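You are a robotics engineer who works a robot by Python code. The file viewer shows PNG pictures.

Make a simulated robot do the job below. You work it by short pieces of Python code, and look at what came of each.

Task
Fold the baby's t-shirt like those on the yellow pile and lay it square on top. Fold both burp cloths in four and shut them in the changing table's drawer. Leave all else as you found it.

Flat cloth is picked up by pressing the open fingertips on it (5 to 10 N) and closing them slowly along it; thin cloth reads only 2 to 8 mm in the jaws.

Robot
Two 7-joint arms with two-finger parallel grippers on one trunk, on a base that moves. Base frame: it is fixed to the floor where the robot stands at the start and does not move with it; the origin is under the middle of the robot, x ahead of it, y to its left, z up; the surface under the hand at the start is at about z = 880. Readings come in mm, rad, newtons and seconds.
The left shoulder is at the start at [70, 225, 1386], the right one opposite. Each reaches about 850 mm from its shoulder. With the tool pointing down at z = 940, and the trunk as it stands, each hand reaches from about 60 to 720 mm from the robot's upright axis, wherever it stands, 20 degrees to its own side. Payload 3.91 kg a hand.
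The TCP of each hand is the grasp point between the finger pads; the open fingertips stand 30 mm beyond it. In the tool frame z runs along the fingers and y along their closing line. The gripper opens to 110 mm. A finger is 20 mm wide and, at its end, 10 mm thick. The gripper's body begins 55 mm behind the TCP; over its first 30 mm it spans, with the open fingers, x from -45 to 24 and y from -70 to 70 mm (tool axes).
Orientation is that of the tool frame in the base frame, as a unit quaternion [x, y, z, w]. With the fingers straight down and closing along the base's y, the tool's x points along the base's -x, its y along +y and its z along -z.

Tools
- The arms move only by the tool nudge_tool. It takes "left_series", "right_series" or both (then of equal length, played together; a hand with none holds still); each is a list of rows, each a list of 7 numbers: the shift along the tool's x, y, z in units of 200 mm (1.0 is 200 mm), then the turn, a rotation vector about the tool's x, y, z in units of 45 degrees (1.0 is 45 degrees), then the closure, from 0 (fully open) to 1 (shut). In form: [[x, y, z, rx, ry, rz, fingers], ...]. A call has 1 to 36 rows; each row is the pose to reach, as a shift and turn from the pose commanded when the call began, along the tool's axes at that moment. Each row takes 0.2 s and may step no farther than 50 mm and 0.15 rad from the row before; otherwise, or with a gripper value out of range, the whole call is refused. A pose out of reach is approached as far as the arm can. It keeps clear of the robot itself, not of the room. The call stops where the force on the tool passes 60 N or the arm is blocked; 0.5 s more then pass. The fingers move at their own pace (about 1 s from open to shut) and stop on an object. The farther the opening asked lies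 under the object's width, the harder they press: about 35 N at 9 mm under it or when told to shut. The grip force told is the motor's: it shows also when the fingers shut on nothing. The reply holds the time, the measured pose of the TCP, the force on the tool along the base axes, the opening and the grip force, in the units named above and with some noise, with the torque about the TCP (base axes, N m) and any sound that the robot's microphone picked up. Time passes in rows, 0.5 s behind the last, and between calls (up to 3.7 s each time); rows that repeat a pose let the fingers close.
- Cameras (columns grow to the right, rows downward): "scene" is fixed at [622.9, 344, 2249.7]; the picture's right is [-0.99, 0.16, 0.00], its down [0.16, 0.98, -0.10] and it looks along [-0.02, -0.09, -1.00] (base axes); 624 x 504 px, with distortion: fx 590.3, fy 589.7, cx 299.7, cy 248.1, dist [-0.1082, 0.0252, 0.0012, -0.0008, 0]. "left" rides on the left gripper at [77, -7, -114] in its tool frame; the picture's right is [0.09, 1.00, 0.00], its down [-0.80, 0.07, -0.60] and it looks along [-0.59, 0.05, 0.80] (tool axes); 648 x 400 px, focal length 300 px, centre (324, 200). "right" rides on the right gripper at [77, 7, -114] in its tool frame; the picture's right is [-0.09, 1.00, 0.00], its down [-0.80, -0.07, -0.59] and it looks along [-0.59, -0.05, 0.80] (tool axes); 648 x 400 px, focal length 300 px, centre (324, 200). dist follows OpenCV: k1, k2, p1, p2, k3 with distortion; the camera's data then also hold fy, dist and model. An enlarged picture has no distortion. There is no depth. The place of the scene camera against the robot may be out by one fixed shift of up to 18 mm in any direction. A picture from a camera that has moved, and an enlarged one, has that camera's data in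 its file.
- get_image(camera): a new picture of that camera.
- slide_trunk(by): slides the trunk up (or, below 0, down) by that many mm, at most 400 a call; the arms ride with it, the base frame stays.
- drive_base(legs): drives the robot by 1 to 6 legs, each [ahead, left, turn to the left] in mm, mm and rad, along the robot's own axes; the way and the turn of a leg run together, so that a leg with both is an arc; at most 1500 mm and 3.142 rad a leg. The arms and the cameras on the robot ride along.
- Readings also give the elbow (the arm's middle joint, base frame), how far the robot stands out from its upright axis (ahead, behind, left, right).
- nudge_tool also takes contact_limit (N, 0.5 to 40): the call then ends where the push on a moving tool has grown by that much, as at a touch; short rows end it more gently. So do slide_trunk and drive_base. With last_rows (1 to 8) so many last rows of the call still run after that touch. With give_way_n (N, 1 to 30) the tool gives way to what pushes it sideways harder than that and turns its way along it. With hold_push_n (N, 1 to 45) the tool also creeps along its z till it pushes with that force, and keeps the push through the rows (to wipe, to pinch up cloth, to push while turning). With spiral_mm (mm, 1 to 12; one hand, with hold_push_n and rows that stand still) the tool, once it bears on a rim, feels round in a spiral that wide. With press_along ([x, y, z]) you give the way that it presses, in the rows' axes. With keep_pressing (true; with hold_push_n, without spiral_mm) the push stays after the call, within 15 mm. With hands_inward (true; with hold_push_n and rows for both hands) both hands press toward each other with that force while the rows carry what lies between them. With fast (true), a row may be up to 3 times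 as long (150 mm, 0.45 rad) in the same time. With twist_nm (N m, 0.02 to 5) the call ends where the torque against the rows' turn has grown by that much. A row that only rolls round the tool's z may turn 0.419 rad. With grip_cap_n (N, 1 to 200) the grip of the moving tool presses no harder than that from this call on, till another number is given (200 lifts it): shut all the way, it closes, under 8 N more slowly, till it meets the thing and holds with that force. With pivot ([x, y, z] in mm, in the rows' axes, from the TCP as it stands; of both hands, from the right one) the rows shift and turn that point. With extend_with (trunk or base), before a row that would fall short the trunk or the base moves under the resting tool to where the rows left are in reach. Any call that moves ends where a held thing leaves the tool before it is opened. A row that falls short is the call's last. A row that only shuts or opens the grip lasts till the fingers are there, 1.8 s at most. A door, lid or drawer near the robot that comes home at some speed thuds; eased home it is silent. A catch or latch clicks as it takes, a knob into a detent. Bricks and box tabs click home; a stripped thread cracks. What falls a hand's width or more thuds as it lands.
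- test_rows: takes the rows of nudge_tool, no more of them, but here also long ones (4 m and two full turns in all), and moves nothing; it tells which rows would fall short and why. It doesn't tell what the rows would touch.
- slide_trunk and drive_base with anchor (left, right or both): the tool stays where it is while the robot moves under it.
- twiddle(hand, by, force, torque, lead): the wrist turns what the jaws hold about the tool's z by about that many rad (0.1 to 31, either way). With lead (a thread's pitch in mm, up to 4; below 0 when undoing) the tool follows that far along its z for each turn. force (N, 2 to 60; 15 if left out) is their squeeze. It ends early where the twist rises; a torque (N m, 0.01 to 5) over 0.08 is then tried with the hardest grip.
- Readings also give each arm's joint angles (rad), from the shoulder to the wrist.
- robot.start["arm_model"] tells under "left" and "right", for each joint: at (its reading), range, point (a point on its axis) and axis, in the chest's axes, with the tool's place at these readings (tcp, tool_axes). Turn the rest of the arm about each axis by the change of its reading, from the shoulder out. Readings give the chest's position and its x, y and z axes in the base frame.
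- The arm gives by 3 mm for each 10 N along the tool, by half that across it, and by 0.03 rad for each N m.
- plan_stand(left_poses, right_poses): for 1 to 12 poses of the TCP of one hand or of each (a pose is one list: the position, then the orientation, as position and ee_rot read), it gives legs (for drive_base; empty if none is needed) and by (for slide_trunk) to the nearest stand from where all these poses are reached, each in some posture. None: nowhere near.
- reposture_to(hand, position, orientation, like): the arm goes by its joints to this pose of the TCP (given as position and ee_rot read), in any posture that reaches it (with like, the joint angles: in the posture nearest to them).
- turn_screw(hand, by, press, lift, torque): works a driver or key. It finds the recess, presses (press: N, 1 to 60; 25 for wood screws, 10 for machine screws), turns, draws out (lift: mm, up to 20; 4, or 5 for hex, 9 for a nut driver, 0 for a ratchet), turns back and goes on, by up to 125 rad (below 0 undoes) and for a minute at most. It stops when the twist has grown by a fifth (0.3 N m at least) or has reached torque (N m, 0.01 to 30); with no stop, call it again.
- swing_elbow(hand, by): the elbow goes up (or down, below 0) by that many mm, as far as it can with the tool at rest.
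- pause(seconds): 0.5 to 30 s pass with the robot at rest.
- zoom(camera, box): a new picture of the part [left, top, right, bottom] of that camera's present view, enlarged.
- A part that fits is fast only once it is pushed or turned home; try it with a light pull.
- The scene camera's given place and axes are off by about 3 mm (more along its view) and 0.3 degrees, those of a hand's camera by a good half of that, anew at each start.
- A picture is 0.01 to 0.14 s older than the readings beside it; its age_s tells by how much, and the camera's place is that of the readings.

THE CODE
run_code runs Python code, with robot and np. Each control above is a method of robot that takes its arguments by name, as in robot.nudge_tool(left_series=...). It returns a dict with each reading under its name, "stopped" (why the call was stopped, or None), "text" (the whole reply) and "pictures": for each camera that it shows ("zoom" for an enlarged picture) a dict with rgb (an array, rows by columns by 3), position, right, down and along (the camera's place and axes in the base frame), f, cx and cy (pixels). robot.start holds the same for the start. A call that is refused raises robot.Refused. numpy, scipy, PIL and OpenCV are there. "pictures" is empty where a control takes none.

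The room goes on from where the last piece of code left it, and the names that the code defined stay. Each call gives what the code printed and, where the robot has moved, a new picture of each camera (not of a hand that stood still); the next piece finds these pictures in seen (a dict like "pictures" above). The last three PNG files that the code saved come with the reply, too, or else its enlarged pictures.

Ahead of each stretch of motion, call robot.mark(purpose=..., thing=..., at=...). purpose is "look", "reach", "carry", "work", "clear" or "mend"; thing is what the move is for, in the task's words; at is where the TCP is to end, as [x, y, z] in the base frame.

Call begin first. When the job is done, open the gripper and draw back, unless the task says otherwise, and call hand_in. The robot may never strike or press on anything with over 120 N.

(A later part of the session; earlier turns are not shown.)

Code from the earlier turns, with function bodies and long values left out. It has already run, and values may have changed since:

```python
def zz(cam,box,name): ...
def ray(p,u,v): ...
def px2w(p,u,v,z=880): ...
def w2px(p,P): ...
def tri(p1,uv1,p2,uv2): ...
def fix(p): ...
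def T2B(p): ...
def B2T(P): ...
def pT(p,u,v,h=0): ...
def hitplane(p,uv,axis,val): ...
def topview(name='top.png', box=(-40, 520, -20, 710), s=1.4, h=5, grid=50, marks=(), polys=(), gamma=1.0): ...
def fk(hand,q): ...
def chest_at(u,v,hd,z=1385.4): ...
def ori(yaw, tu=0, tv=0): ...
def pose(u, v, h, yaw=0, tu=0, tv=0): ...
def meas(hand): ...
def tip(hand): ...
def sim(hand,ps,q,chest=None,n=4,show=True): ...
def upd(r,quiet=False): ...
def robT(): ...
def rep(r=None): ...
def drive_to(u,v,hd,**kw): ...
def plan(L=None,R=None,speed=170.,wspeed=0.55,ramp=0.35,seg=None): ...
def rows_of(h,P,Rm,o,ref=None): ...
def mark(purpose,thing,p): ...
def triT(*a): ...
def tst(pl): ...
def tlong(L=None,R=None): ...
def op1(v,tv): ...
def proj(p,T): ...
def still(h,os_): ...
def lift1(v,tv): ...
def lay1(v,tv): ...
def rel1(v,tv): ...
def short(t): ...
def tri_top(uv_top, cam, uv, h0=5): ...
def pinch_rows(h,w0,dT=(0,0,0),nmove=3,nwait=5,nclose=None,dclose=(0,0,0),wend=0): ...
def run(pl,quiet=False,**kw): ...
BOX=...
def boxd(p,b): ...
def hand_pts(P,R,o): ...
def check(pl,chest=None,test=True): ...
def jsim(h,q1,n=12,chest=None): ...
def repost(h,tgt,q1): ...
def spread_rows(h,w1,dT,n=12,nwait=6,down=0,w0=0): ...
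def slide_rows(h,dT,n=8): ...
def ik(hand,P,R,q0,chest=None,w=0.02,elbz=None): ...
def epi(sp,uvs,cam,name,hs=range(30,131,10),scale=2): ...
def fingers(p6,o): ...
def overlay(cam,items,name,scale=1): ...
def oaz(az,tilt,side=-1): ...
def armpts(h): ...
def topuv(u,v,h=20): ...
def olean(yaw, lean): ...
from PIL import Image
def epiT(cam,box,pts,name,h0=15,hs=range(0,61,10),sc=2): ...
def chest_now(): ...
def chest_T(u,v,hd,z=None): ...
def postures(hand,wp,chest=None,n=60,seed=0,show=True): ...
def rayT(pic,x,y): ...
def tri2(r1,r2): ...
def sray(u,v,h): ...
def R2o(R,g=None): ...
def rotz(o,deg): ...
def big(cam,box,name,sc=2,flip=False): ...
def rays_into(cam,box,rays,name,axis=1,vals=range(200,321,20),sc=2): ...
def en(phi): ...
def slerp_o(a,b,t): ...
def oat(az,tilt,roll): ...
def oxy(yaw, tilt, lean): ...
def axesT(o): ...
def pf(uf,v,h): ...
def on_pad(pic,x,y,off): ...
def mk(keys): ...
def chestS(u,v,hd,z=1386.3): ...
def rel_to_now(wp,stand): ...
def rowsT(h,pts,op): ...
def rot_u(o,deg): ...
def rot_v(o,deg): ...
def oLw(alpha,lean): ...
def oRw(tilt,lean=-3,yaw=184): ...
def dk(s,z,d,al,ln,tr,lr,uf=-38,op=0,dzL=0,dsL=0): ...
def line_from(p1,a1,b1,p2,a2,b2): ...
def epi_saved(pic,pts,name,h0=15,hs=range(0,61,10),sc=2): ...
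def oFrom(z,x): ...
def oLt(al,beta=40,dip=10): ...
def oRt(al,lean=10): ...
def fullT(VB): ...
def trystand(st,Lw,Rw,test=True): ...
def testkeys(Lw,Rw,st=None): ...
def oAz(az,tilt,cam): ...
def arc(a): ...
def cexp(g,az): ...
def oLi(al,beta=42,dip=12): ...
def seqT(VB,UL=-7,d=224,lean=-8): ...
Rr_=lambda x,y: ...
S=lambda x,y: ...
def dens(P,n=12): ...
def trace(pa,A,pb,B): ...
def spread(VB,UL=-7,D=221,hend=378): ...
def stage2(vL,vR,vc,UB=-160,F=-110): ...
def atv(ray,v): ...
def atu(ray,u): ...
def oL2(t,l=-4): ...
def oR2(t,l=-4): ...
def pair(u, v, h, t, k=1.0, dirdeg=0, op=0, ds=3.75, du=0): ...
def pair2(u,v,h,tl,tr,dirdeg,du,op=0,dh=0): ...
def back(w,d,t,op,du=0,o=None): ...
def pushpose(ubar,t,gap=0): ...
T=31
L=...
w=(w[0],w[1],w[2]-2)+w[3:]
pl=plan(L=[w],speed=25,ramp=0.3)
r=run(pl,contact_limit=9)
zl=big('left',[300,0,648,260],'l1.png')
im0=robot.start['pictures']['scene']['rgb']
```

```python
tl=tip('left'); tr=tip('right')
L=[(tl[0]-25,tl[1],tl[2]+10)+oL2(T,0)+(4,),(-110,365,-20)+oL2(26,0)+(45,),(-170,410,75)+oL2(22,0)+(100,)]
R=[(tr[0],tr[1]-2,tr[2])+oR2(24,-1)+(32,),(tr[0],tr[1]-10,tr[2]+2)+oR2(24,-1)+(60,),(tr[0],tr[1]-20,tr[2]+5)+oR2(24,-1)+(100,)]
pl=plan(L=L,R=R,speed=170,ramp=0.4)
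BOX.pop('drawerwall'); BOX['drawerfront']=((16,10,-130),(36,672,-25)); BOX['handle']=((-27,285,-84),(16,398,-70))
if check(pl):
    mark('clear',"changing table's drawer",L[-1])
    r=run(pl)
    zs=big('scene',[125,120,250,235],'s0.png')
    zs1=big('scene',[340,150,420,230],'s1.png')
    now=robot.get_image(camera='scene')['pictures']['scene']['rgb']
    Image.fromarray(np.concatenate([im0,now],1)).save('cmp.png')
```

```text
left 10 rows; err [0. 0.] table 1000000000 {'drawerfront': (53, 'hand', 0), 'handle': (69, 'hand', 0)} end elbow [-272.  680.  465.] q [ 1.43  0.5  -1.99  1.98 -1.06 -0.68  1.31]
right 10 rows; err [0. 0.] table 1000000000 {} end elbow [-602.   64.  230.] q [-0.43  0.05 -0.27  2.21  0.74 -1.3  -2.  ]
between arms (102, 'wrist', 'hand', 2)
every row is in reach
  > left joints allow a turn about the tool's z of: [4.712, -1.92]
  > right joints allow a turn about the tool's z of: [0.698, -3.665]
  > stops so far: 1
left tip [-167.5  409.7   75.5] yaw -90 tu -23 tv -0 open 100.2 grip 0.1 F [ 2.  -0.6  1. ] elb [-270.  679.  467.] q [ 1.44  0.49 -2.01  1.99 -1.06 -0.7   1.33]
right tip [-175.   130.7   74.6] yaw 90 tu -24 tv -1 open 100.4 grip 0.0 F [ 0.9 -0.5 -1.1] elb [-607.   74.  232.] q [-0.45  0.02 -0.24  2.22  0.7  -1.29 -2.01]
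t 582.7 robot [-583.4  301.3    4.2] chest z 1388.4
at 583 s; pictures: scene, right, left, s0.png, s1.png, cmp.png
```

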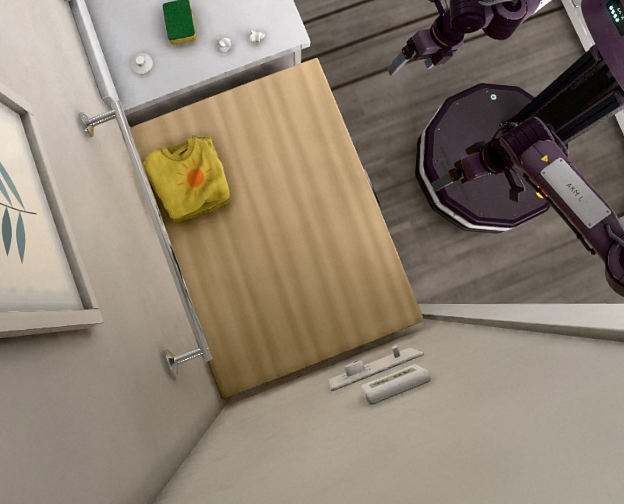

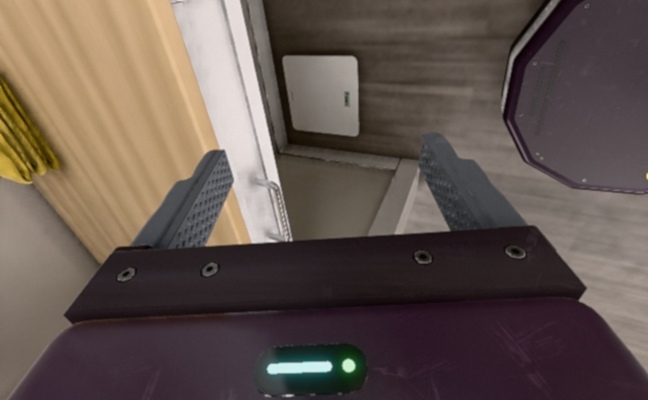

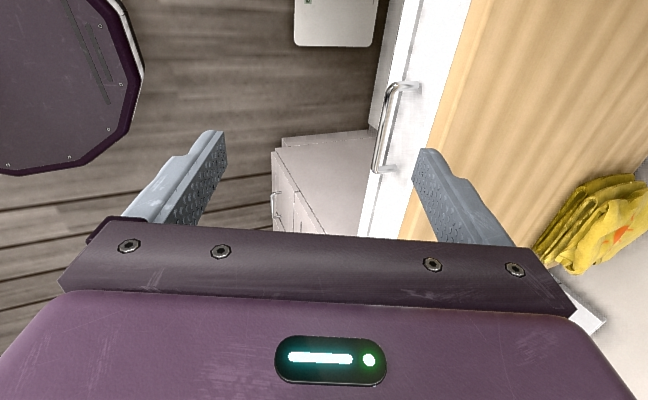

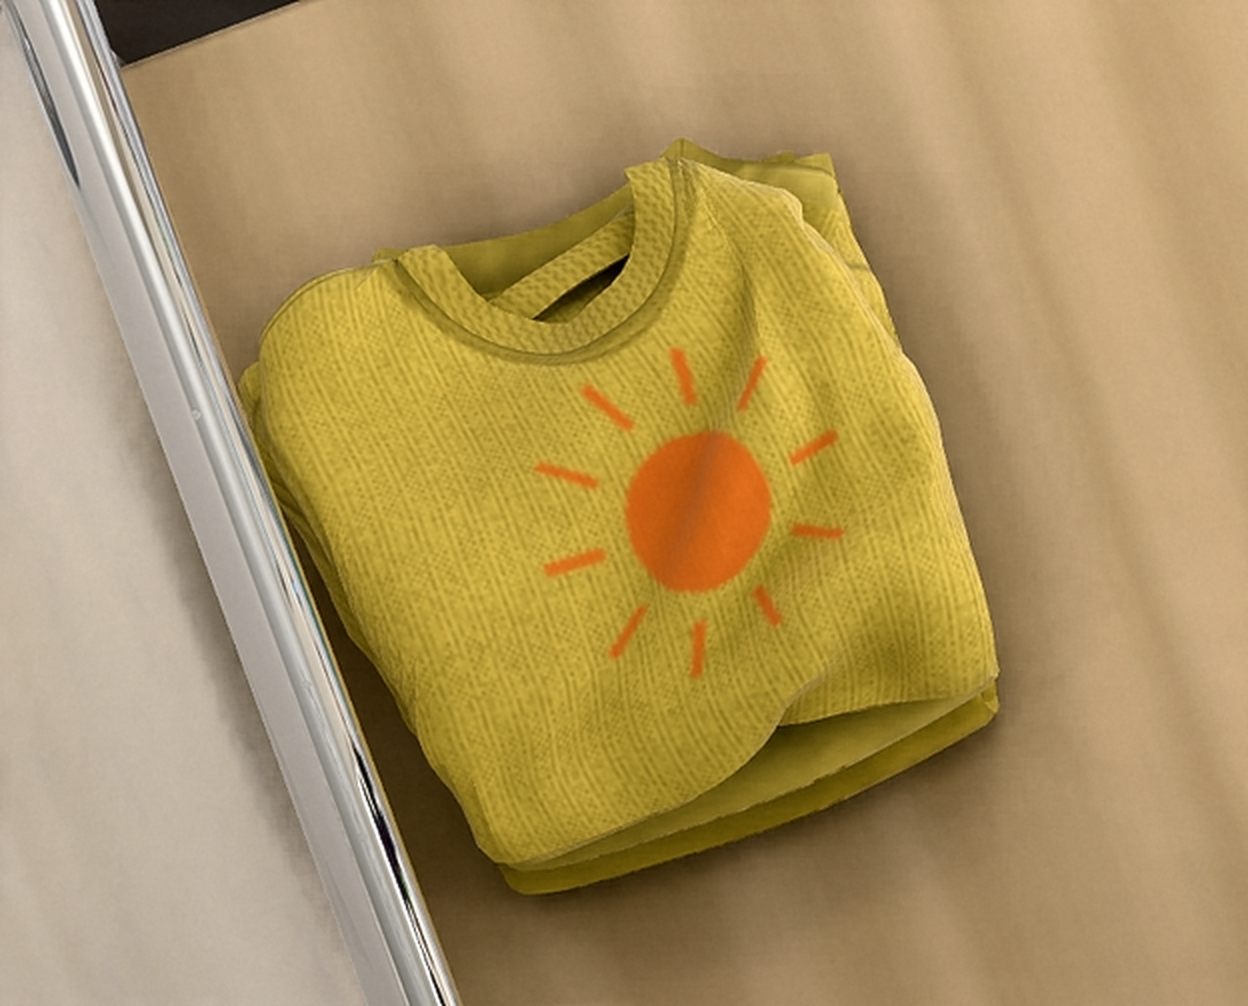

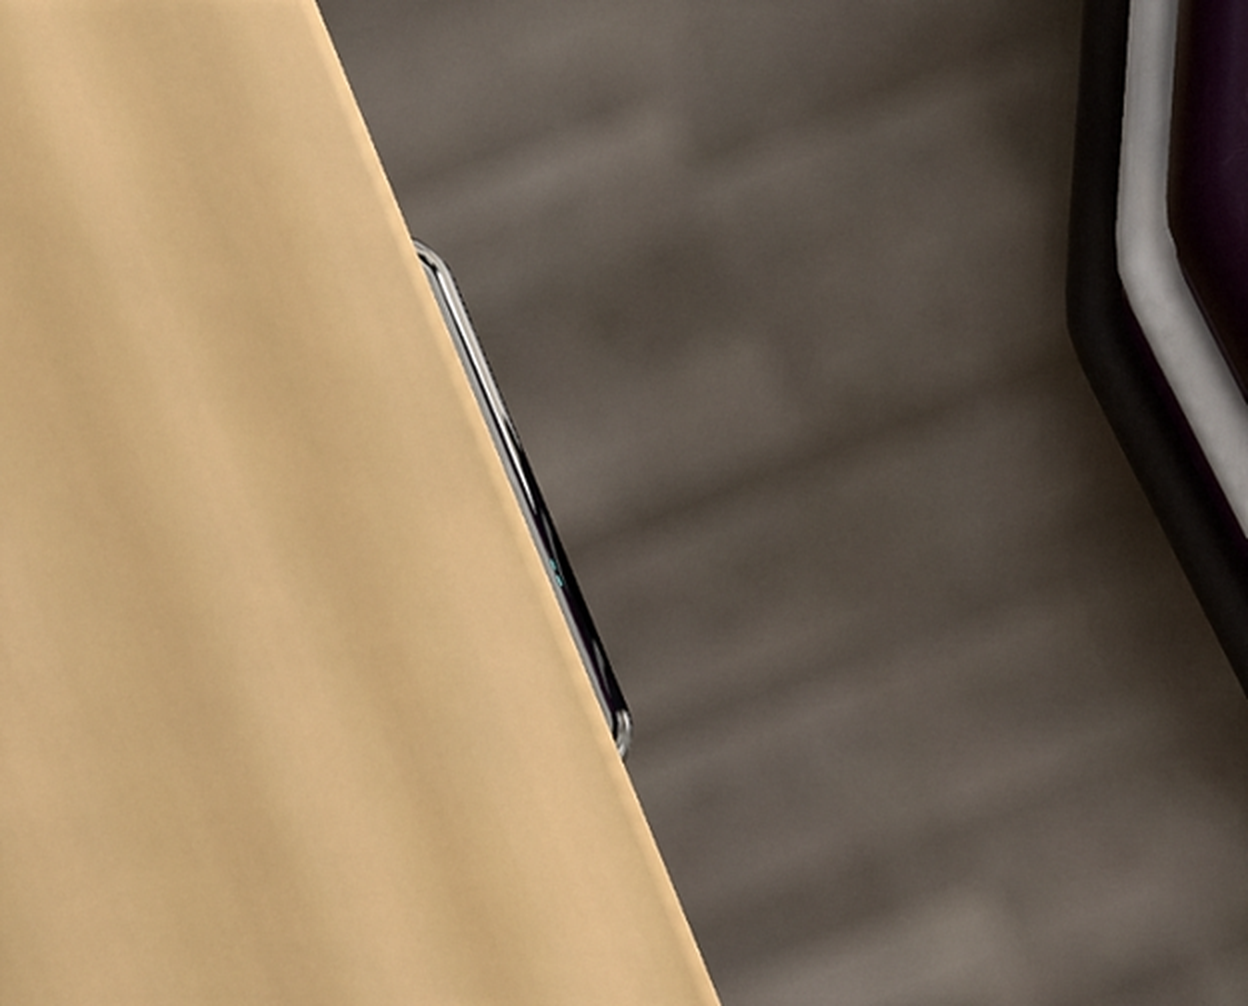

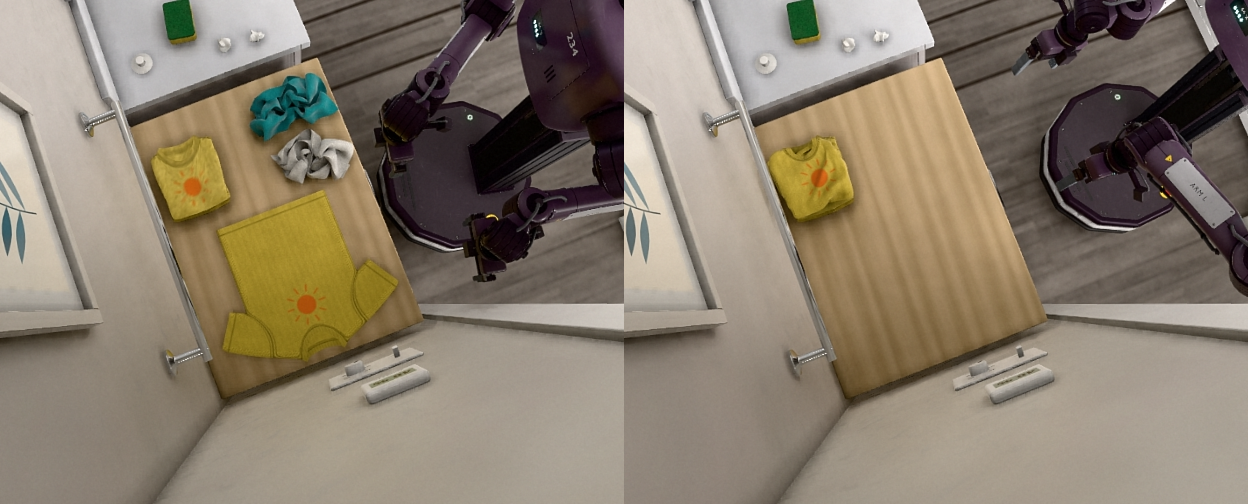

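Request:
hand_in()

```text
Handed in.
```

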